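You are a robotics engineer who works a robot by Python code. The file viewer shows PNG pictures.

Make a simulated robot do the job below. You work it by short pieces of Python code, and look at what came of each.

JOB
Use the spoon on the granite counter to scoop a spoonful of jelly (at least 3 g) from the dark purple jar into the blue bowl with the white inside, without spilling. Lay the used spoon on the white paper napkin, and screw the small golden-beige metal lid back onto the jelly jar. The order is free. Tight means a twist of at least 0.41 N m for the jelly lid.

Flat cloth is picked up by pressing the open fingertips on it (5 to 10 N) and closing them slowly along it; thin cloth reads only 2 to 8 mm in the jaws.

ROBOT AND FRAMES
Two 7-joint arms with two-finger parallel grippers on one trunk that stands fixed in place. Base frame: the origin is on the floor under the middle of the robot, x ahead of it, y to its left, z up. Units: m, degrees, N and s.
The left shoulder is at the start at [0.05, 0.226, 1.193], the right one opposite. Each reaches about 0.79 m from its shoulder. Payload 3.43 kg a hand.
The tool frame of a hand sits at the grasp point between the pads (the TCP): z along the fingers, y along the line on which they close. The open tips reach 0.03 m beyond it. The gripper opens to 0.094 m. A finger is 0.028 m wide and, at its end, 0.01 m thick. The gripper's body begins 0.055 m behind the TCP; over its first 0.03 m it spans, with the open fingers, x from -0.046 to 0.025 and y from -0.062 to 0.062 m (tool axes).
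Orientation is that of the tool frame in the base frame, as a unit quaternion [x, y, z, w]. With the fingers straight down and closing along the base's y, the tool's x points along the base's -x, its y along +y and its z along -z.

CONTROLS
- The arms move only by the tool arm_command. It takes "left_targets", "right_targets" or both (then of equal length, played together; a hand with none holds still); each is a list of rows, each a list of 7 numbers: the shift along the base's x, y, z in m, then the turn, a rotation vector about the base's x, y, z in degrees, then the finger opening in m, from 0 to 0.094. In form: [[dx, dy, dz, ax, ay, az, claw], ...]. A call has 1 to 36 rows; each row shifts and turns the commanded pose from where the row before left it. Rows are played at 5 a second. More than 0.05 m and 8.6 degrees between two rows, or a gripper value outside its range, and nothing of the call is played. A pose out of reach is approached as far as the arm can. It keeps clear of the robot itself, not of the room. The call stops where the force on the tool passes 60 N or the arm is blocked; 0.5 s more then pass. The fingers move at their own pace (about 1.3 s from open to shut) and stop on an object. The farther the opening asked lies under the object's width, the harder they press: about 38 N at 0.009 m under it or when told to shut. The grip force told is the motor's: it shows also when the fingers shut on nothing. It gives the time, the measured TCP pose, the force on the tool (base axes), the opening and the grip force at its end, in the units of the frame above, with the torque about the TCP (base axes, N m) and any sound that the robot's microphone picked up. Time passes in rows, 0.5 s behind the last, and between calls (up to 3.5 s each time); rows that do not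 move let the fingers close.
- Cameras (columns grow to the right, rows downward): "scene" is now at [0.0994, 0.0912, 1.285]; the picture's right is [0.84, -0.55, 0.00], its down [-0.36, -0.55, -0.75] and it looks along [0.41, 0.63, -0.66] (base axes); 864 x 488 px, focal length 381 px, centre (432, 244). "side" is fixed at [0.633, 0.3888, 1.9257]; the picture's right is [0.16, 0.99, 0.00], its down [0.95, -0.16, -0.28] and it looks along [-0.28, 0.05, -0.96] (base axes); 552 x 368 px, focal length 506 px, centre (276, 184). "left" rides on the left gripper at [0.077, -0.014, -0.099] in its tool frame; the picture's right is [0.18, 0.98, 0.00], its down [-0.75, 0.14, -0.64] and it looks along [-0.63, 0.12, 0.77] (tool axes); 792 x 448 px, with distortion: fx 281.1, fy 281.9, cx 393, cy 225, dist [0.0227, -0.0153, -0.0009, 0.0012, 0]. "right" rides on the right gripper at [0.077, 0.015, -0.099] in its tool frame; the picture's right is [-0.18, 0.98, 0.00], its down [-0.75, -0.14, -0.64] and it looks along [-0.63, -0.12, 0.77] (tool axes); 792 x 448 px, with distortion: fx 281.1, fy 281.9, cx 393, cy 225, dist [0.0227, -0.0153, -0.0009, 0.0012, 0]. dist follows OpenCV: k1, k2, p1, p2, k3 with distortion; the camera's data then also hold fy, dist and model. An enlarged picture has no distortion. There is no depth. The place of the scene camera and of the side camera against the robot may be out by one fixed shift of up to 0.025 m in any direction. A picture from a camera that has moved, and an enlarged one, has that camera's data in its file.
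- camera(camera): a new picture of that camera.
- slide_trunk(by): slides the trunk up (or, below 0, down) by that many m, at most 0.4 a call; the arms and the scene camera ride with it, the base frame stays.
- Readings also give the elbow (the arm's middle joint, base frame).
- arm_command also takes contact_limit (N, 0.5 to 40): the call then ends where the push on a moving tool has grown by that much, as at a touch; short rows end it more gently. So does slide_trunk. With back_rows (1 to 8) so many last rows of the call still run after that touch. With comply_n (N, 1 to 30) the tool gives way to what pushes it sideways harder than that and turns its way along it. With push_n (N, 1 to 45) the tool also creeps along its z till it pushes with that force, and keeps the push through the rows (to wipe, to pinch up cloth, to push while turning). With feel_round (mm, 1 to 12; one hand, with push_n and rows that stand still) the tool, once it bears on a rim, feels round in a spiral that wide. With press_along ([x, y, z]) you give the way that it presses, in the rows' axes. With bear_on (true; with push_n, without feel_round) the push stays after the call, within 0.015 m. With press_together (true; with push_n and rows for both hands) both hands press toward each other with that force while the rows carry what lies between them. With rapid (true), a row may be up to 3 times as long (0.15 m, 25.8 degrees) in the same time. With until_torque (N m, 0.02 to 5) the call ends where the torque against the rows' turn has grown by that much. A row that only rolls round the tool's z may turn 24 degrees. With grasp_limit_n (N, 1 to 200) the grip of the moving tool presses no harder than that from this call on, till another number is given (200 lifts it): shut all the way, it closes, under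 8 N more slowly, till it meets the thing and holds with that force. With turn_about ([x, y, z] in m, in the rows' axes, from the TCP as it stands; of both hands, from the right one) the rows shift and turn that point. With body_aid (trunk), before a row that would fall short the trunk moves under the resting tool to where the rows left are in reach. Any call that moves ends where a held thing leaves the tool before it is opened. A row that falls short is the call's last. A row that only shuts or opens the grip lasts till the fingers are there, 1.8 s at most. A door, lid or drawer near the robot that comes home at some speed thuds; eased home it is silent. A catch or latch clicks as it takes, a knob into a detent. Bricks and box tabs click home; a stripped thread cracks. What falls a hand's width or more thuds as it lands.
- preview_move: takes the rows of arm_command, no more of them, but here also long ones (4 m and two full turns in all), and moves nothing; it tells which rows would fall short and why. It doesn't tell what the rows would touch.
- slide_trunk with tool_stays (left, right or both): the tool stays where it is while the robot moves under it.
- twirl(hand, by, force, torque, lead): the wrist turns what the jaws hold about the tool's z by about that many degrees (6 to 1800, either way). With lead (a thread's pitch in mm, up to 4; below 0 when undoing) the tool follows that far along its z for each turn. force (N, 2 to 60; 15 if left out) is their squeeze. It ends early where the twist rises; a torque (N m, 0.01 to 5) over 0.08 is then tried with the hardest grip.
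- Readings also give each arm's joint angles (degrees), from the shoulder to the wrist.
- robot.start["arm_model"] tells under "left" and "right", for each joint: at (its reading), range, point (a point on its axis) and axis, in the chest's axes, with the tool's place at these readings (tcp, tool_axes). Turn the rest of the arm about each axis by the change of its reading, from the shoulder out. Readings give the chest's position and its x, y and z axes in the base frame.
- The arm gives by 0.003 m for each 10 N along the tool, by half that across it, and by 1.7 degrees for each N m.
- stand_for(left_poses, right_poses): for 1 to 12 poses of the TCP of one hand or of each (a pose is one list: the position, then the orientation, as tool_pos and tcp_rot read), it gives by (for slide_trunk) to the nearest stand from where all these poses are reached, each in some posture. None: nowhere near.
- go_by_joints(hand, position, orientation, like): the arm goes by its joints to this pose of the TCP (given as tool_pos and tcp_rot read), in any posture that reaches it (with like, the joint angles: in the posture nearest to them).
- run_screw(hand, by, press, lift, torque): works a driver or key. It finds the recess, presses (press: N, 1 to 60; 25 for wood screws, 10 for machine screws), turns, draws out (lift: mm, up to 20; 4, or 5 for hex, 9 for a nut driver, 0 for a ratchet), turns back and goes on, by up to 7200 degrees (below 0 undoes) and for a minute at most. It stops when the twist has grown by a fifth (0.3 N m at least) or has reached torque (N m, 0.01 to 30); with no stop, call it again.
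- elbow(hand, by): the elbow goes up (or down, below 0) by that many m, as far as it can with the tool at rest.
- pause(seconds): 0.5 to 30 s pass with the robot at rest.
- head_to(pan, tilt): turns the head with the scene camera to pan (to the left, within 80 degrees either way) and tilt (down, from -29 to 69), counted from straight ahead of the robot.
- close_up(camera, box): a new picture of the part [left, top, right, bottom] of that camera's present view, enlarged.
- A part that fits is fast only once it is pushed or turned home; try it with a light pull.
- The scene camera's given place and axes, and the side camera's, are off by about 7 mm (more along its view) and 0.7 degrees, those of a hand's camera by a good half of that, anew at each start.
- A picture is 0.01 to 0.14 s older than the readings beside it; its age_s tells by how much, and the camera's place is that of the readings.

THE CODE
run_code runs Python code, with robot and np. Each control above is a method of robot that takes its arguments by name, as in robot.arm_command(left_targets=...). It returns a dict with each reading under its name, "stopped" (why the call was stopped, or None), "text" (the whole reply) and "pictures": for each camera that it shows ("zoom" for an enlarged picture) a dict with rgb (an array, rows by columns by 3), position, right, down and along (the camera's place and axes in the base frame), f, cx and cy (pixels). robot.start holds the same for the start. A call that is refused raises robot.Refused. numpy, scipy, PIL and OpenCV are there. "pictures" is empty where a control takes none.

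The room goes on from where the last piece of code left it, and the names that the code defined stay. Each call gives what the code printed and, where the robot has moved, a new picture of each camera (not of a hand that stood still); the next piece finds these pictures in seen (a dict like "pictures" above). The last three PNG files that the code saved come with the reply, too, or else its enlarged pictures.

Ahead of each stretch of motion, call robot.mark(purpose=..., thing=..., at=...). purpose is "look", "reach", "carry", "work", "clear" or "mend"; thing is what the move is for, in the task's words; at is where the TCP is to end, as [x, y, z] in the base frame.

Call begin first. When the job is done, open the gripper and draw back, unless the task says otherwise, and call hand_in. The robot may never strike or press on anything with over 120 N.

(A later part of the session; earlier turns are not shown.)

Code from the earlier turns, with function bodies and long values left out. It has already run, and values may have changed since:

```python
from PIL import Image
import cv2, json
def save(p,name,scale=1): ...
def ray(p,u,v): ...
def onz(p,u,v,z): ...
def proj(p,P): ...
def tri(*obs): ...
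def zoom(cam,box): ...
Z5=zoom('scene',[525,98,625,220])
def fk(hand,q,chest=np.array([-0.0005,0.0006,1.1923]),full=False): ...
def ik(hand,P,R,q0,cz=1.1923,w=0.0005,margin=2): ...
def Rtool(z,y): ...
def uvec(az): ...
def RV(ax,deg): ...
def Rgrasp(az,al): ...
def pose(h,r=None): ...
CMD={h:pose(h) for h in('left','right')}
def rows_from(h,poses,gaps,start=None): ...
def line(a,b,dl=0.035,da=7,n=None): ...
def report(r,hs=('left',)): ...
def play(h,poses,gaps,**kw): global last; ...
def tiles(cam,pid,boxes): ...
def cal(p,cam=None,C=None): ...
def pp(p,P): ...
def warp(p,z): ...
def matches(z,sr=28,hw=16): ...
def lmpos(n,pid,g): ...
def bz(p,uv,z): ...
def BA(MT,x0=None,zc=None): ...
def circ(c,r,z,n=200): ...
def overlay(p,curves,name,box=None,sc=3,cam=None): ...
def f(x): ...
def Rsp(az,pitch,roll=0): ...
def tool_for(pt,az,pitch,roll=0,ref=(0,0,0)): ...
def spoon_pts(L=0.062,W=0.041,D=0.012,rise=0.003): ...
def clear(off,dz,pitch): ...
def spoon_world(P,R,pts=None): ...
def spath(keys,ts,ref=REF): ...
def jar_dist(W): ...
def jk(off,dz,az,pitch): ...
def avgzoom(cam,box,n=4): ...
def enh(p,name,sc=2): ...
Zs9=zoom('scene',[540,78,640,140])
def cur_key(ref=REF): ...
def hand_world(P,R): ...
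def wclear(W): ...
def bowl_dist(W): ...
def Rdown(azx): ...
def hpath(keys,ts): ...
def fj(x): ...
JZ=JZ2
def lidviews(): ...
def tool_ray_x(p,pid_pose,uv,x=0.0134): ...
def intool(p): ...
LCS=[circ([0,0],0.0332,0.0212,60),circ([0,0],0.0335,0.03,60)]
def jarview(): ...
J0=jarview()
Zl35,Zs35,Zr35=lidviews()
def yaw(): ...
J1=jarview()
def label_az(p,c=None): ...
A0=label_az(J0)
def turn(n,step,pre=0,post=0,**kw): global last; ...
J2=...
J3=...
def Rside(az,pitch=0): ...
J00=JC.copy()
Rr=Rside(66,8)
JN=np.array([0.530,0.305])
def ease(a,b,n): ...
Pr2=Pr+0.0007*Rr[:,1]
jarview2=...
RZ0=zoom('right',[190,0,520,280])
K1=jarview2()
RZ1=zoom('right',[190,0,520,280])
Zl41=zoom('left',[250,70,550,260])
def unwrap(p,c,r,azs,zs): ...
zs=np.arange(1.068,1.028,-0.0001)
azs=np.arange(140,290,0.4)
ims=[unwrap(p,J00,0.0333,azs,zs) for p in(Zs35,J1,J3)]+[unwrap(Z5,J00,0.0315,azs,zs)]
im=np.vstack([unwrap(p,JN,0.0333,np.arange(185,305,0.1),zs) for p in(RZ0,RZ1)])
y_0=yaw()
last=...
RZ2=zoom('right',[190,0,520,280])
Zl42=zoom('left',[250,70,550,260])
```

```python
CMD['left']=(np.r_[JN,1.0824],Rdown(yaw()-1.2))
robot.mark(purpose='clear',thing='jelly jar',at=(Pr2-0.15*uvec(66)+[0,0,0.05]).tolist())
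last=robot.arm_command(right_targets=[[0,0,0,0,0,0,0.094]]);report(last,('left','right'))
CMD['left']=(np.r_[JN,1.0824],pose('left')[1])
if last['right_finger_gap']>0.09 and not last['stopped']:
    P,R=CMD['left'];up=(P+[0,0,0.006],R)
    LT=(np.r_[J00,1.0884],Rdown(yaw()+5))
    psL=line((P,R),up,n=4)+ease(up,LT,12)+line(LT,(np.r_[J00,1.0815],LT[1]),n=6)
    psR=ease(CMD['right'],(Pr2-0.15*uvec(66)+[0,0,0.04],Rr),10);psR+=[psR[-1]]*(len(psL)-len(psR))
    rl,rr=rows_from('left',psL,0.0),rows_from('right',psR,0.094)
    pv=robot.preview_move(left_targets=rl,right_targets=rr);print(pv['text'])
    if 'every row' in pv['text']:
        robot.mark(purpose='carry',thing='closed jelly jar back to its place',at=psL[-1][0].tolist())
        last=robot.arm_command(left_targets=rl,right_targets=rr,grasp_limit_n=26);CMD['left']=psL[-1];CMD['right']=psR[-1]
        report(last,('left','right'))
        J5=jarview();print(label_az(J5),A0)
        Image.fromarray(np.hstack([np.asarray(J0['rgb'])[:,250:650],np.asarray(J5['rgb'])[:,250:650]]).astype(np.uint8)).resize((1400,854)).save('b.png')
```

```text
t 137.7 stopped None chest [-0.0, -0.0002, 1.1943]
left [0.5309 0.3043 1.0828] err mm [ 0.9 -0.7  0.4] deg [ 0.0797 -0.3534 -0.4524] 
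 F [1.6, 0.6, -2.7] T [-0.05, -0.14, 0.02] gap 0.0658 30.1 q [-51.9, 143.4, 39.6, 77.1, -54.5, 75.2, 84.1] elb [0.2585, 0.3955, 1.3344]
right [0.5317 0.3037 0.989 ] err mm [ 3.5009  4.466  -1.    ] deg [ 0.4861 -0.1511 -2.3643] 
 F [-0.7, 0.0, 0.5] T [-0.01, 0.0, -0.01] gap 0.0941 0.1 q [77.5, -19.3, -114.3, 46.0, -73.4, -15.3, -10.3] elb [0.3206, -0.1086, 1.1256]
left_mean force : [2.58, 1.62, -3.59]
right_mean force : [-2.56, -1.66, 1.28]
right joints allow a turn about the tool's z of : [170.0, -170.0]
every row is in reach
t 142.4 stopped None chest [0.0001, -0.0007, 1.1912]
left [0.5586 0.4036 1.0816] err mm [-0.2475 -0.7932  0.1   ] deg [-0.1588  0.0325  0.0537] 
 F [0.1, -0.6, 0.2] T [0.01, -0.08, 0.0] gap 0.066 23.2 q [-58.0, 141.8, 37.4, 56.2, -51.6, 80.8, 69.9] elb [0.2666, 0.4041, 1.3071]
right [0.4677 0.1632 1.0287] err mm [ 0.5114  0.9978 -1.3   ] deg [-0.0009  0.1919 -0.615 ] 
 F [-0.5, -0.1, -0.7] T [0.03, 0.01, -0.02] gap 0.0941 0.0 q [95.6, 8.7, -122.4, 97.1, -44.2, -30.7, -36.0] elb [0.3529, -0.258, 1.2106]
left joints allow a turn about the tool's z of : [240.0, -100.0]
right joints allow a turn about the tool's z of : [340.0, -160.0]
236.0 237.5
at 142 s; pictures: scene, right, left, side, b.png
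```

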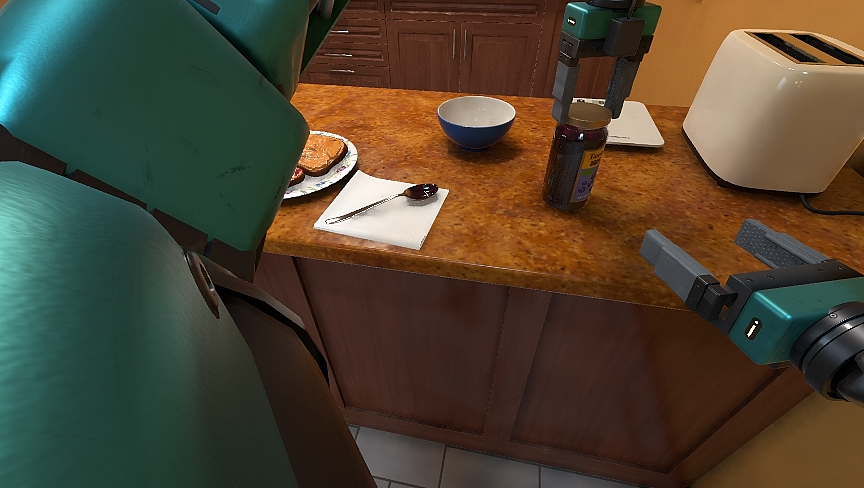

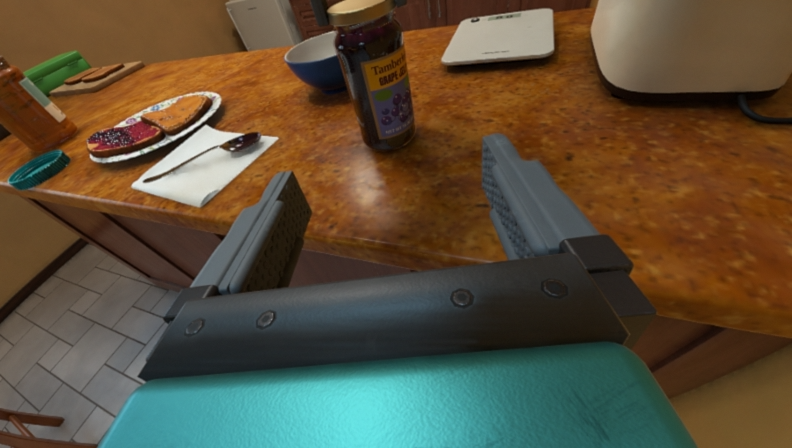

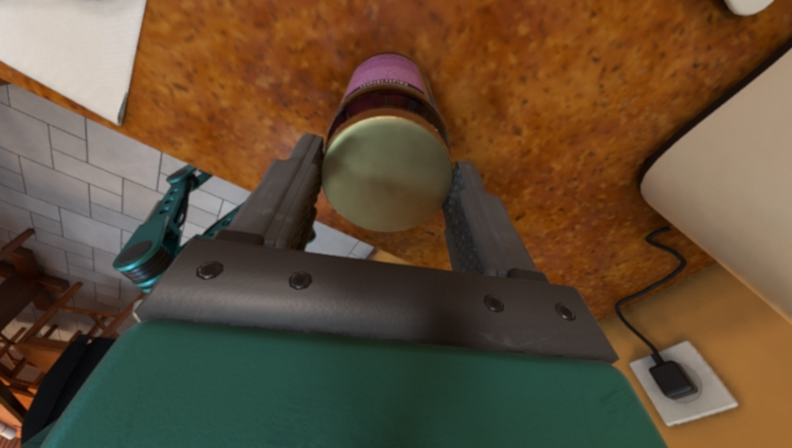

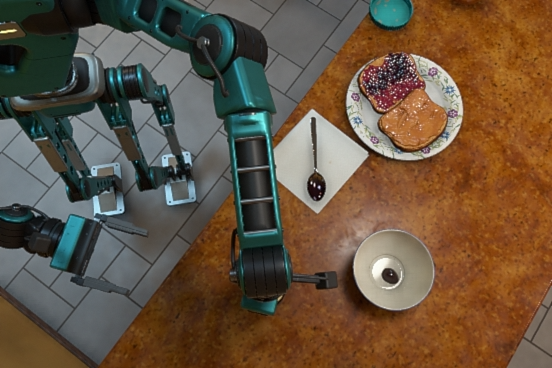

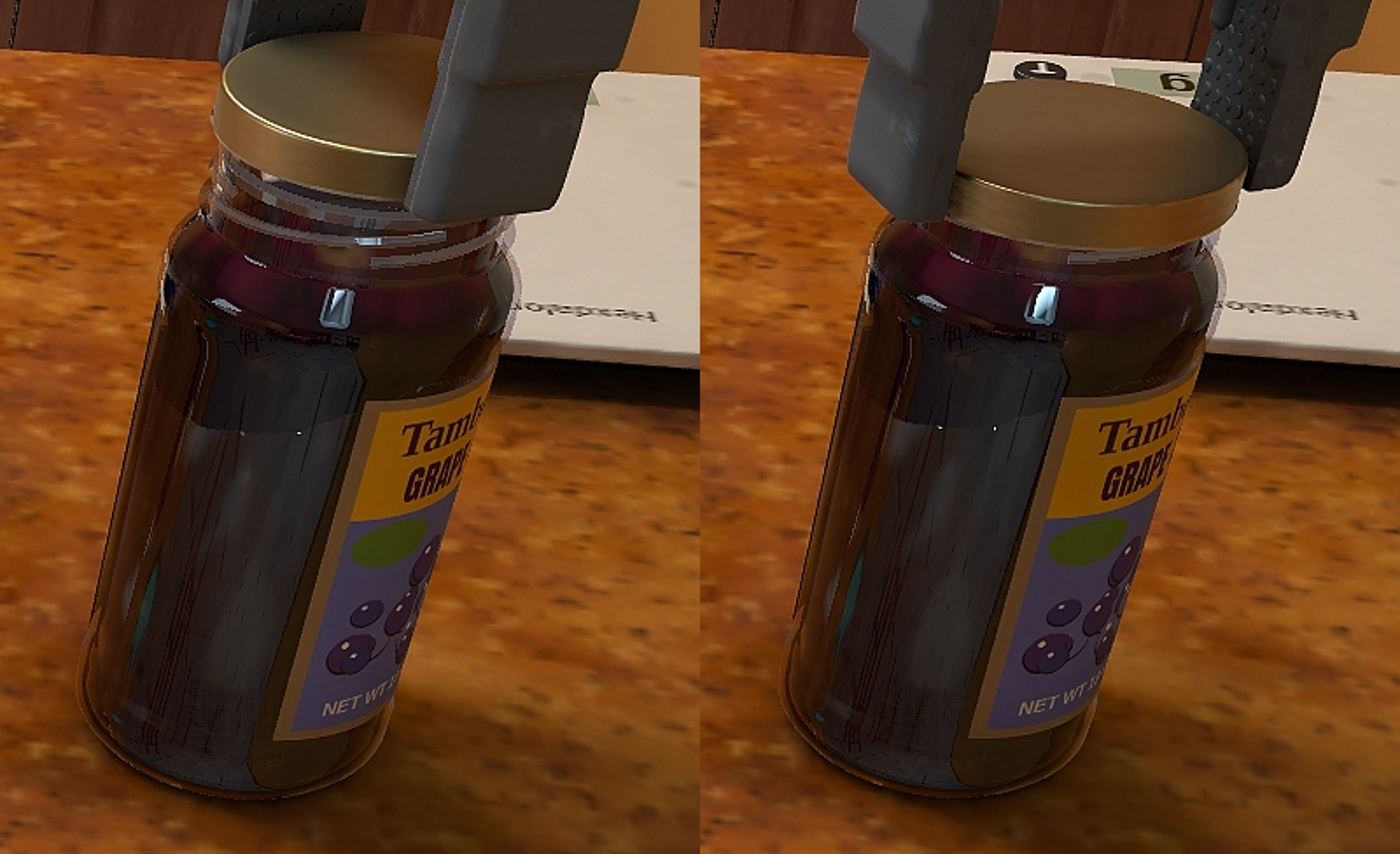

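```python
P,R=CMD['left'];y=yaw()
robot.mark(purpose='clear',thing='jelly jar lid',at=[0.40,0.34,1.2])
keys=[[*P,y,0,0.094],[*(P+[0,0,0.035]),y,0,0.094],[0.50,0.38,1.17,y,0,0.094],[0.41,0.345,1.2,y,0,0.094]]
ps,gs=hpath(keys,[0,3,7,11])
r=play('left',[(P,R)]+ps,0.094)
F1=zoom('right',[305,0,425,68]);F1['cam']='right'
F2=zoom('scene',[540,90,635,145]);F2['cam']='scene'
F3=zoom('side',[220,100,450,320]);F3['cam']='side'
cs=[circ(J00,0.0302,JZ,60),circ(J00,0.0333,1.0517,60)]
overlay(F1,[],'a.png',None,1.5);overlay(F2,cs,'b.png',None,1.5);overlay(F3,[],'c.png',None,2.2)
```

```text
t 146.6 stopped None chest [0.0009, -0.0001, 1.191]
left [0.4092 0.3435 1.1992] err mm [-0.8 -1.5 -0.8] deg [-0.1588  0.0324  0.0956] 
 F [0.1, 0.2, 0.1] T [0.01, 0.0, 0.0] gap 0.094 0.1 q [-21.3, 128.9, 33.2, 96.4, -53.5, 91.6, 92.3] elb [0.1373, 0.452, 1.3692]
left joints allow a turn about the tool's z of : [270.0, -90.0]
at 147 s; pictures: scene, left, side, a.png, b.png, c.png
```

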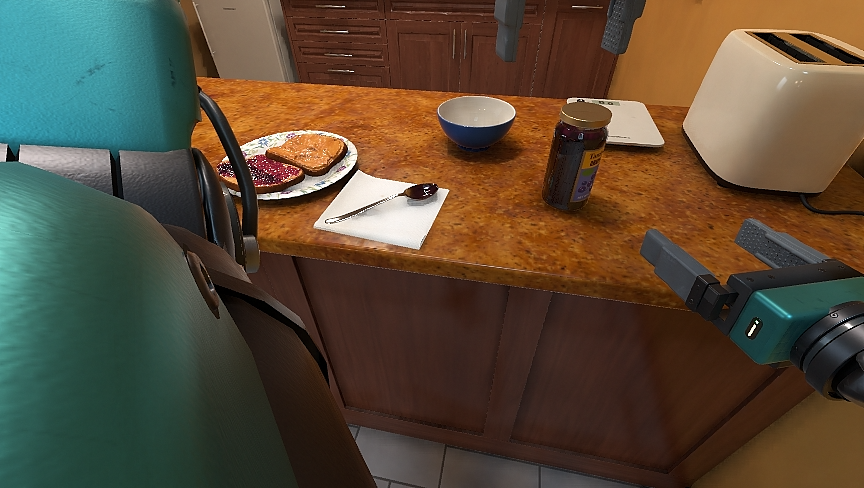

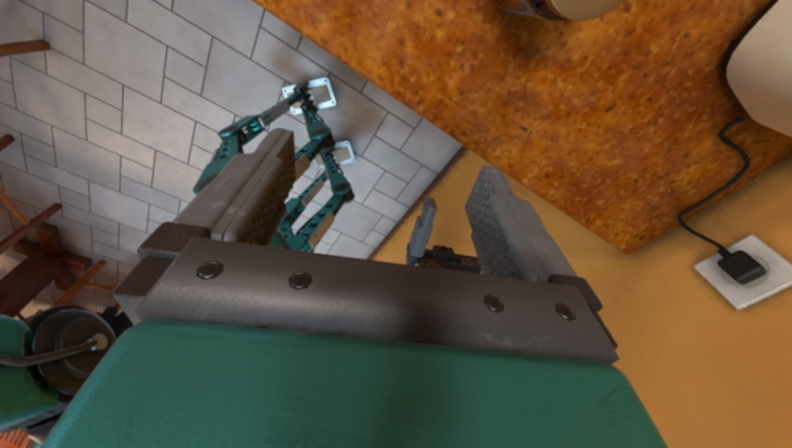

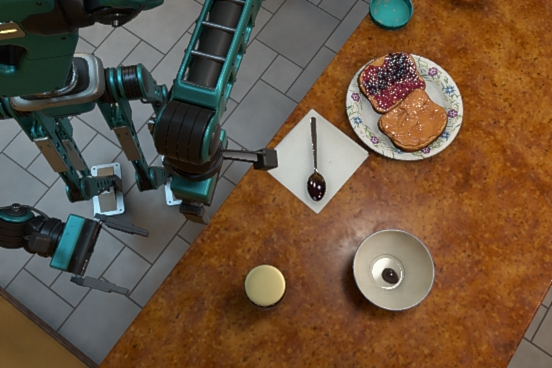

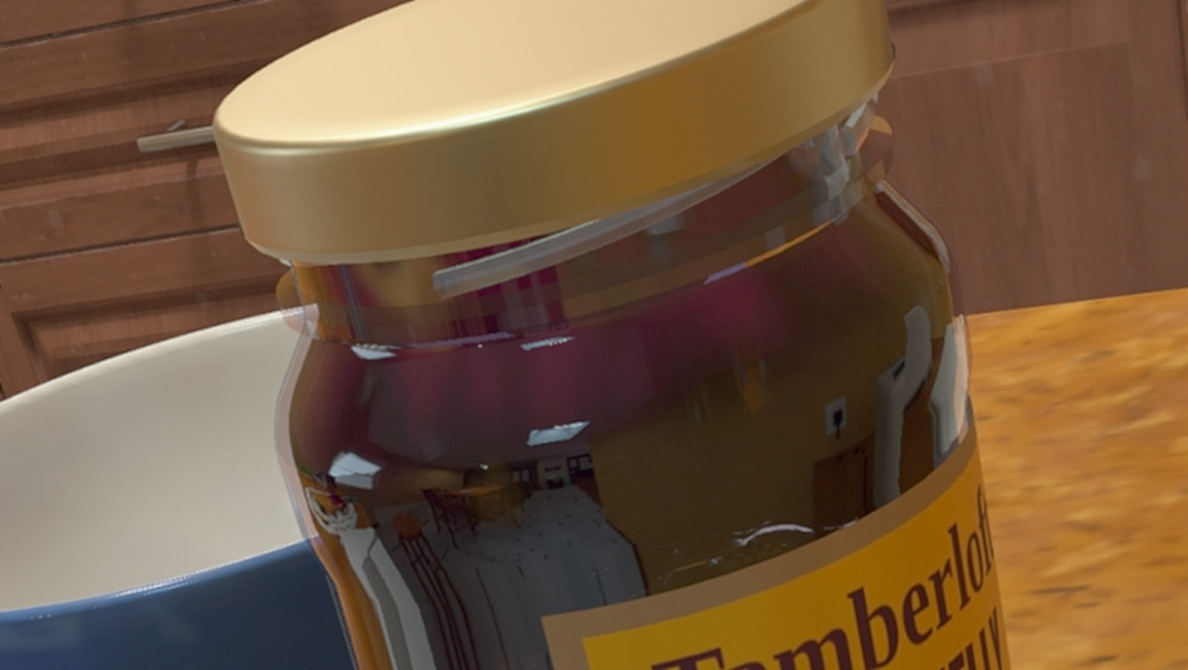

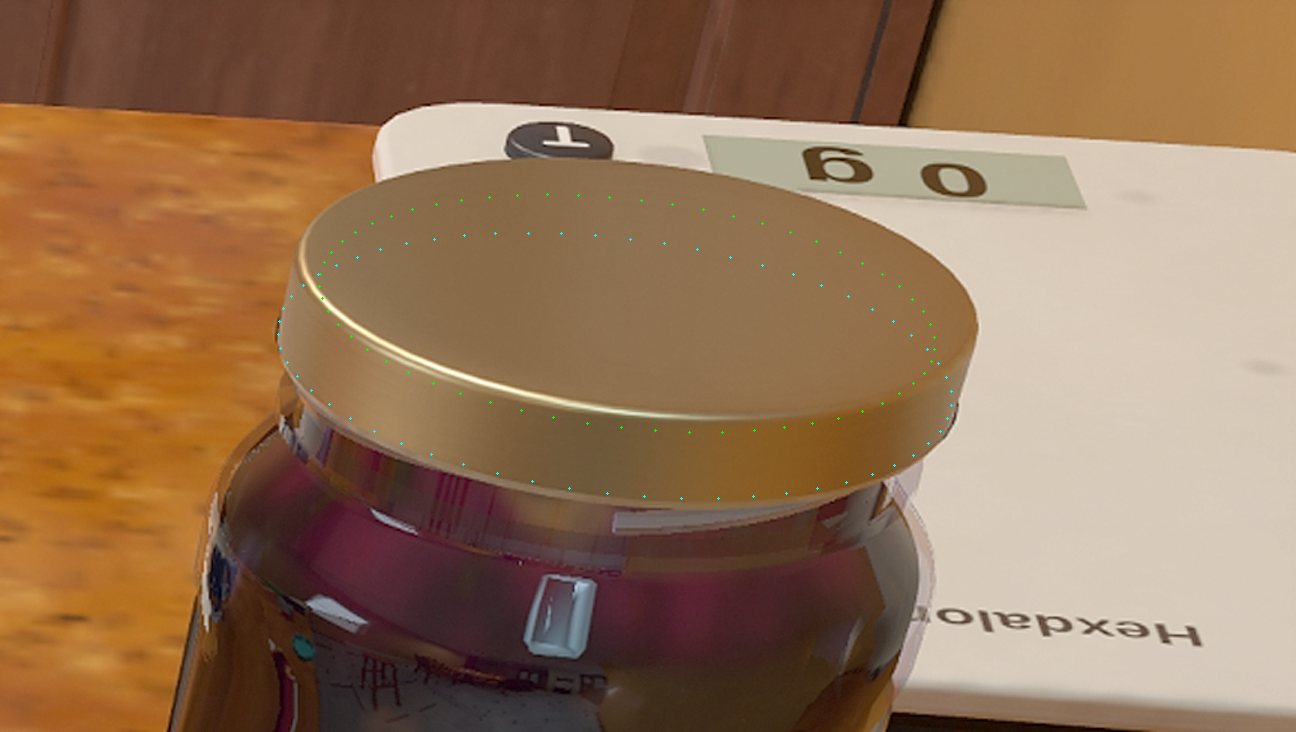

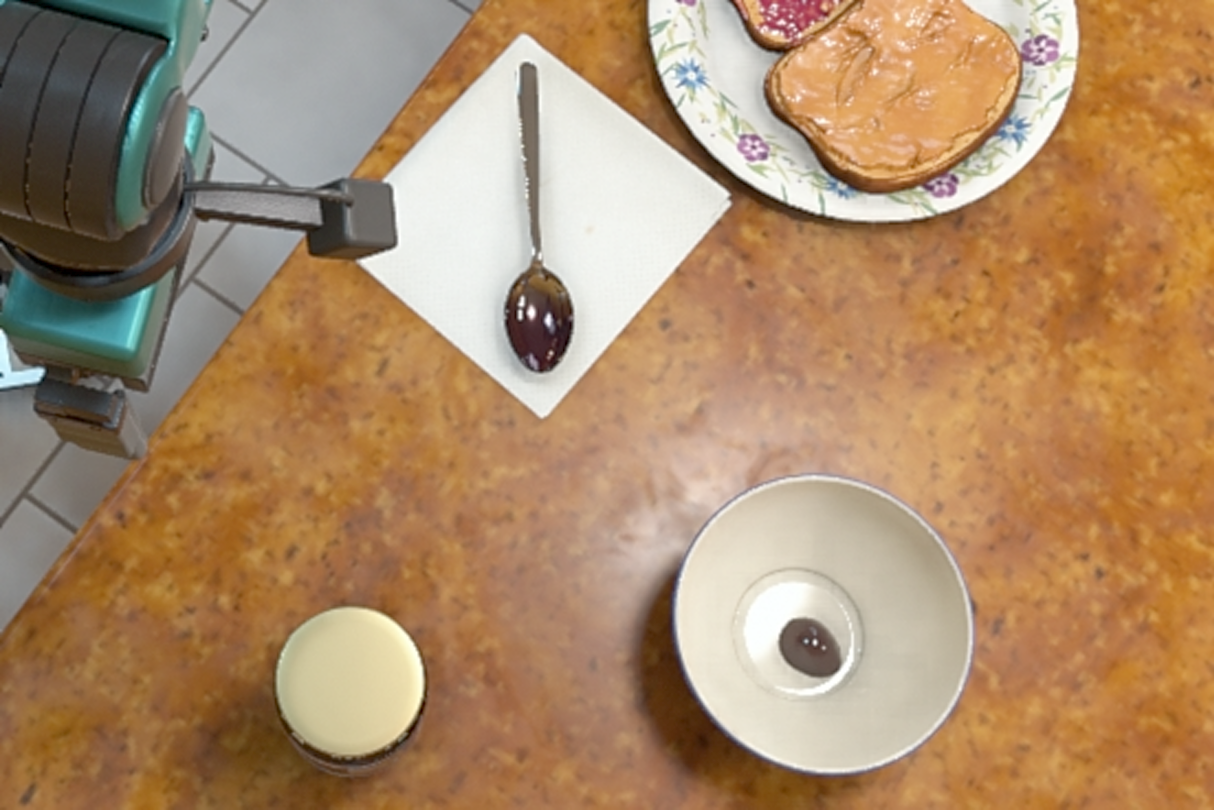

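```python
J6=jarview()
zs=np.arange(1.066,1.030,-0.00005);azs=np.arange(195,255,0.25)
ims=[unwrap(p,J00,0.0333,azs,zs) for p in(Z5,Zs35,J1,J2,J5,J6)]
im=np.hstack(ims)
for z in np.arange(1.064,1.031,-0.002):im[int(round((1.066-z)*2e4)),::8]=[0,255,0]
Image.fromarray(im).save('a.png')
azs=np.arange(215,275,0.125)
im=np.hstack([unwrap(p,c,0.0333,azs,zs) for p,c in((RZ0,JN),(dict(RZ0,rgb=RZ1['rgb']),JN),(dict(RZ0,rgb=RZ2['rgb']),JN))])
for z in np.arange(1.064,1.031,-0.002):im[int(round((1.066-z)*2e4)),::8]=[0,255,0]
Image.fromarray(im).save('b.png')
```

```text
at 147 s; pictures: a.png, b.png
```

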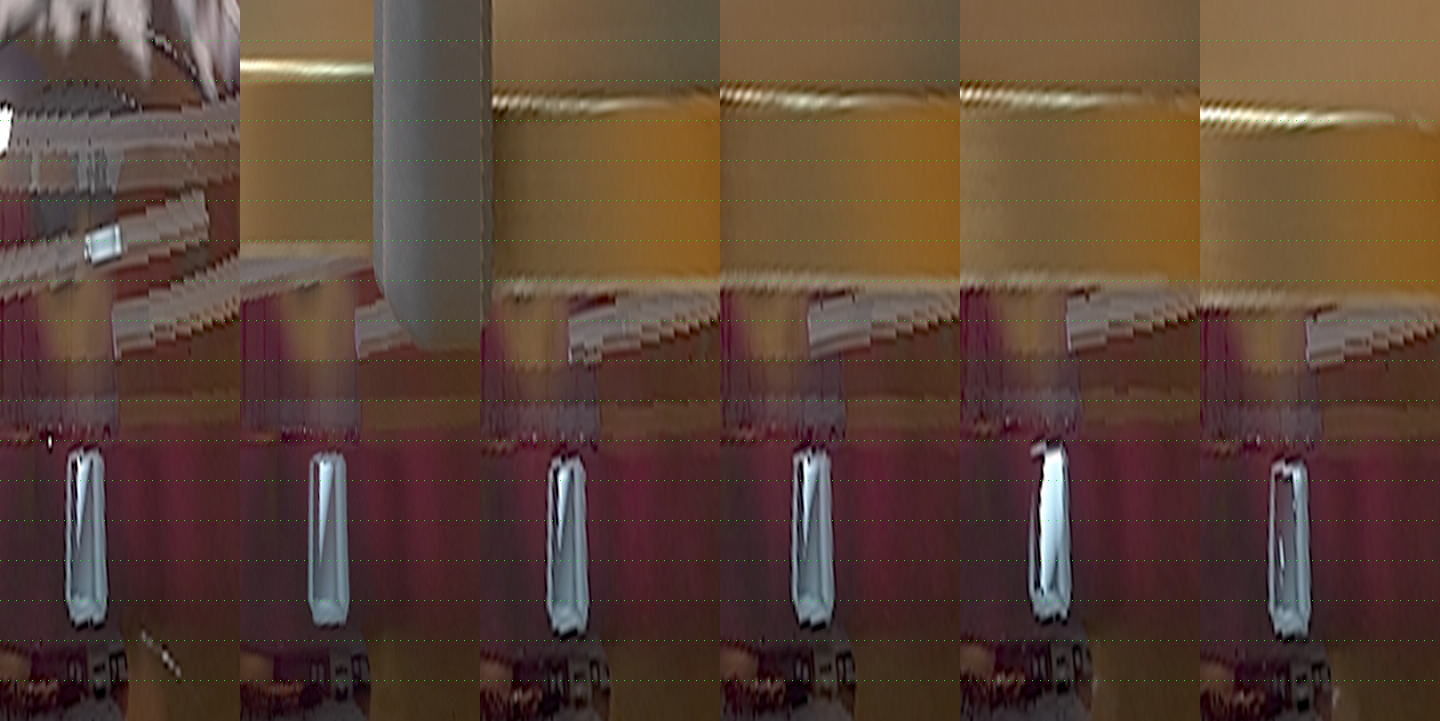

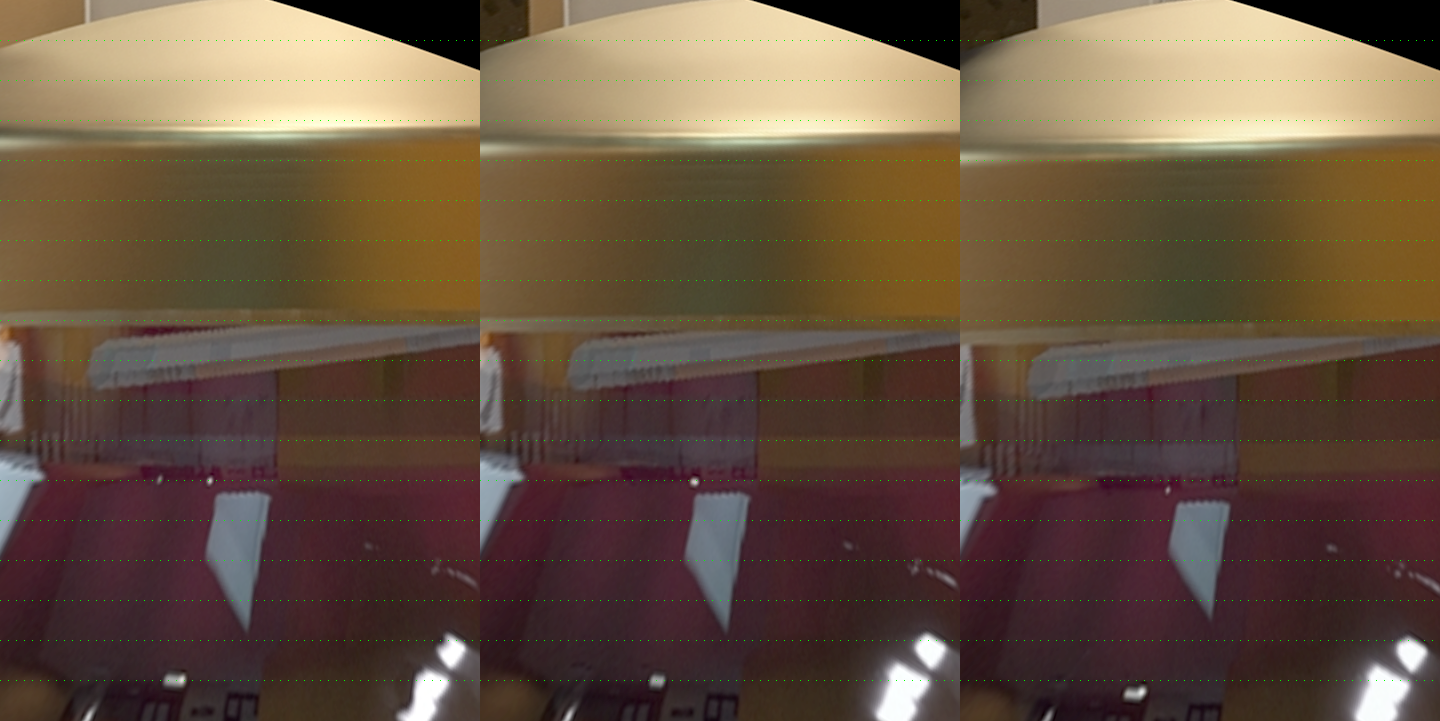

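Request:
hand_in()

```text
Handed in.
```

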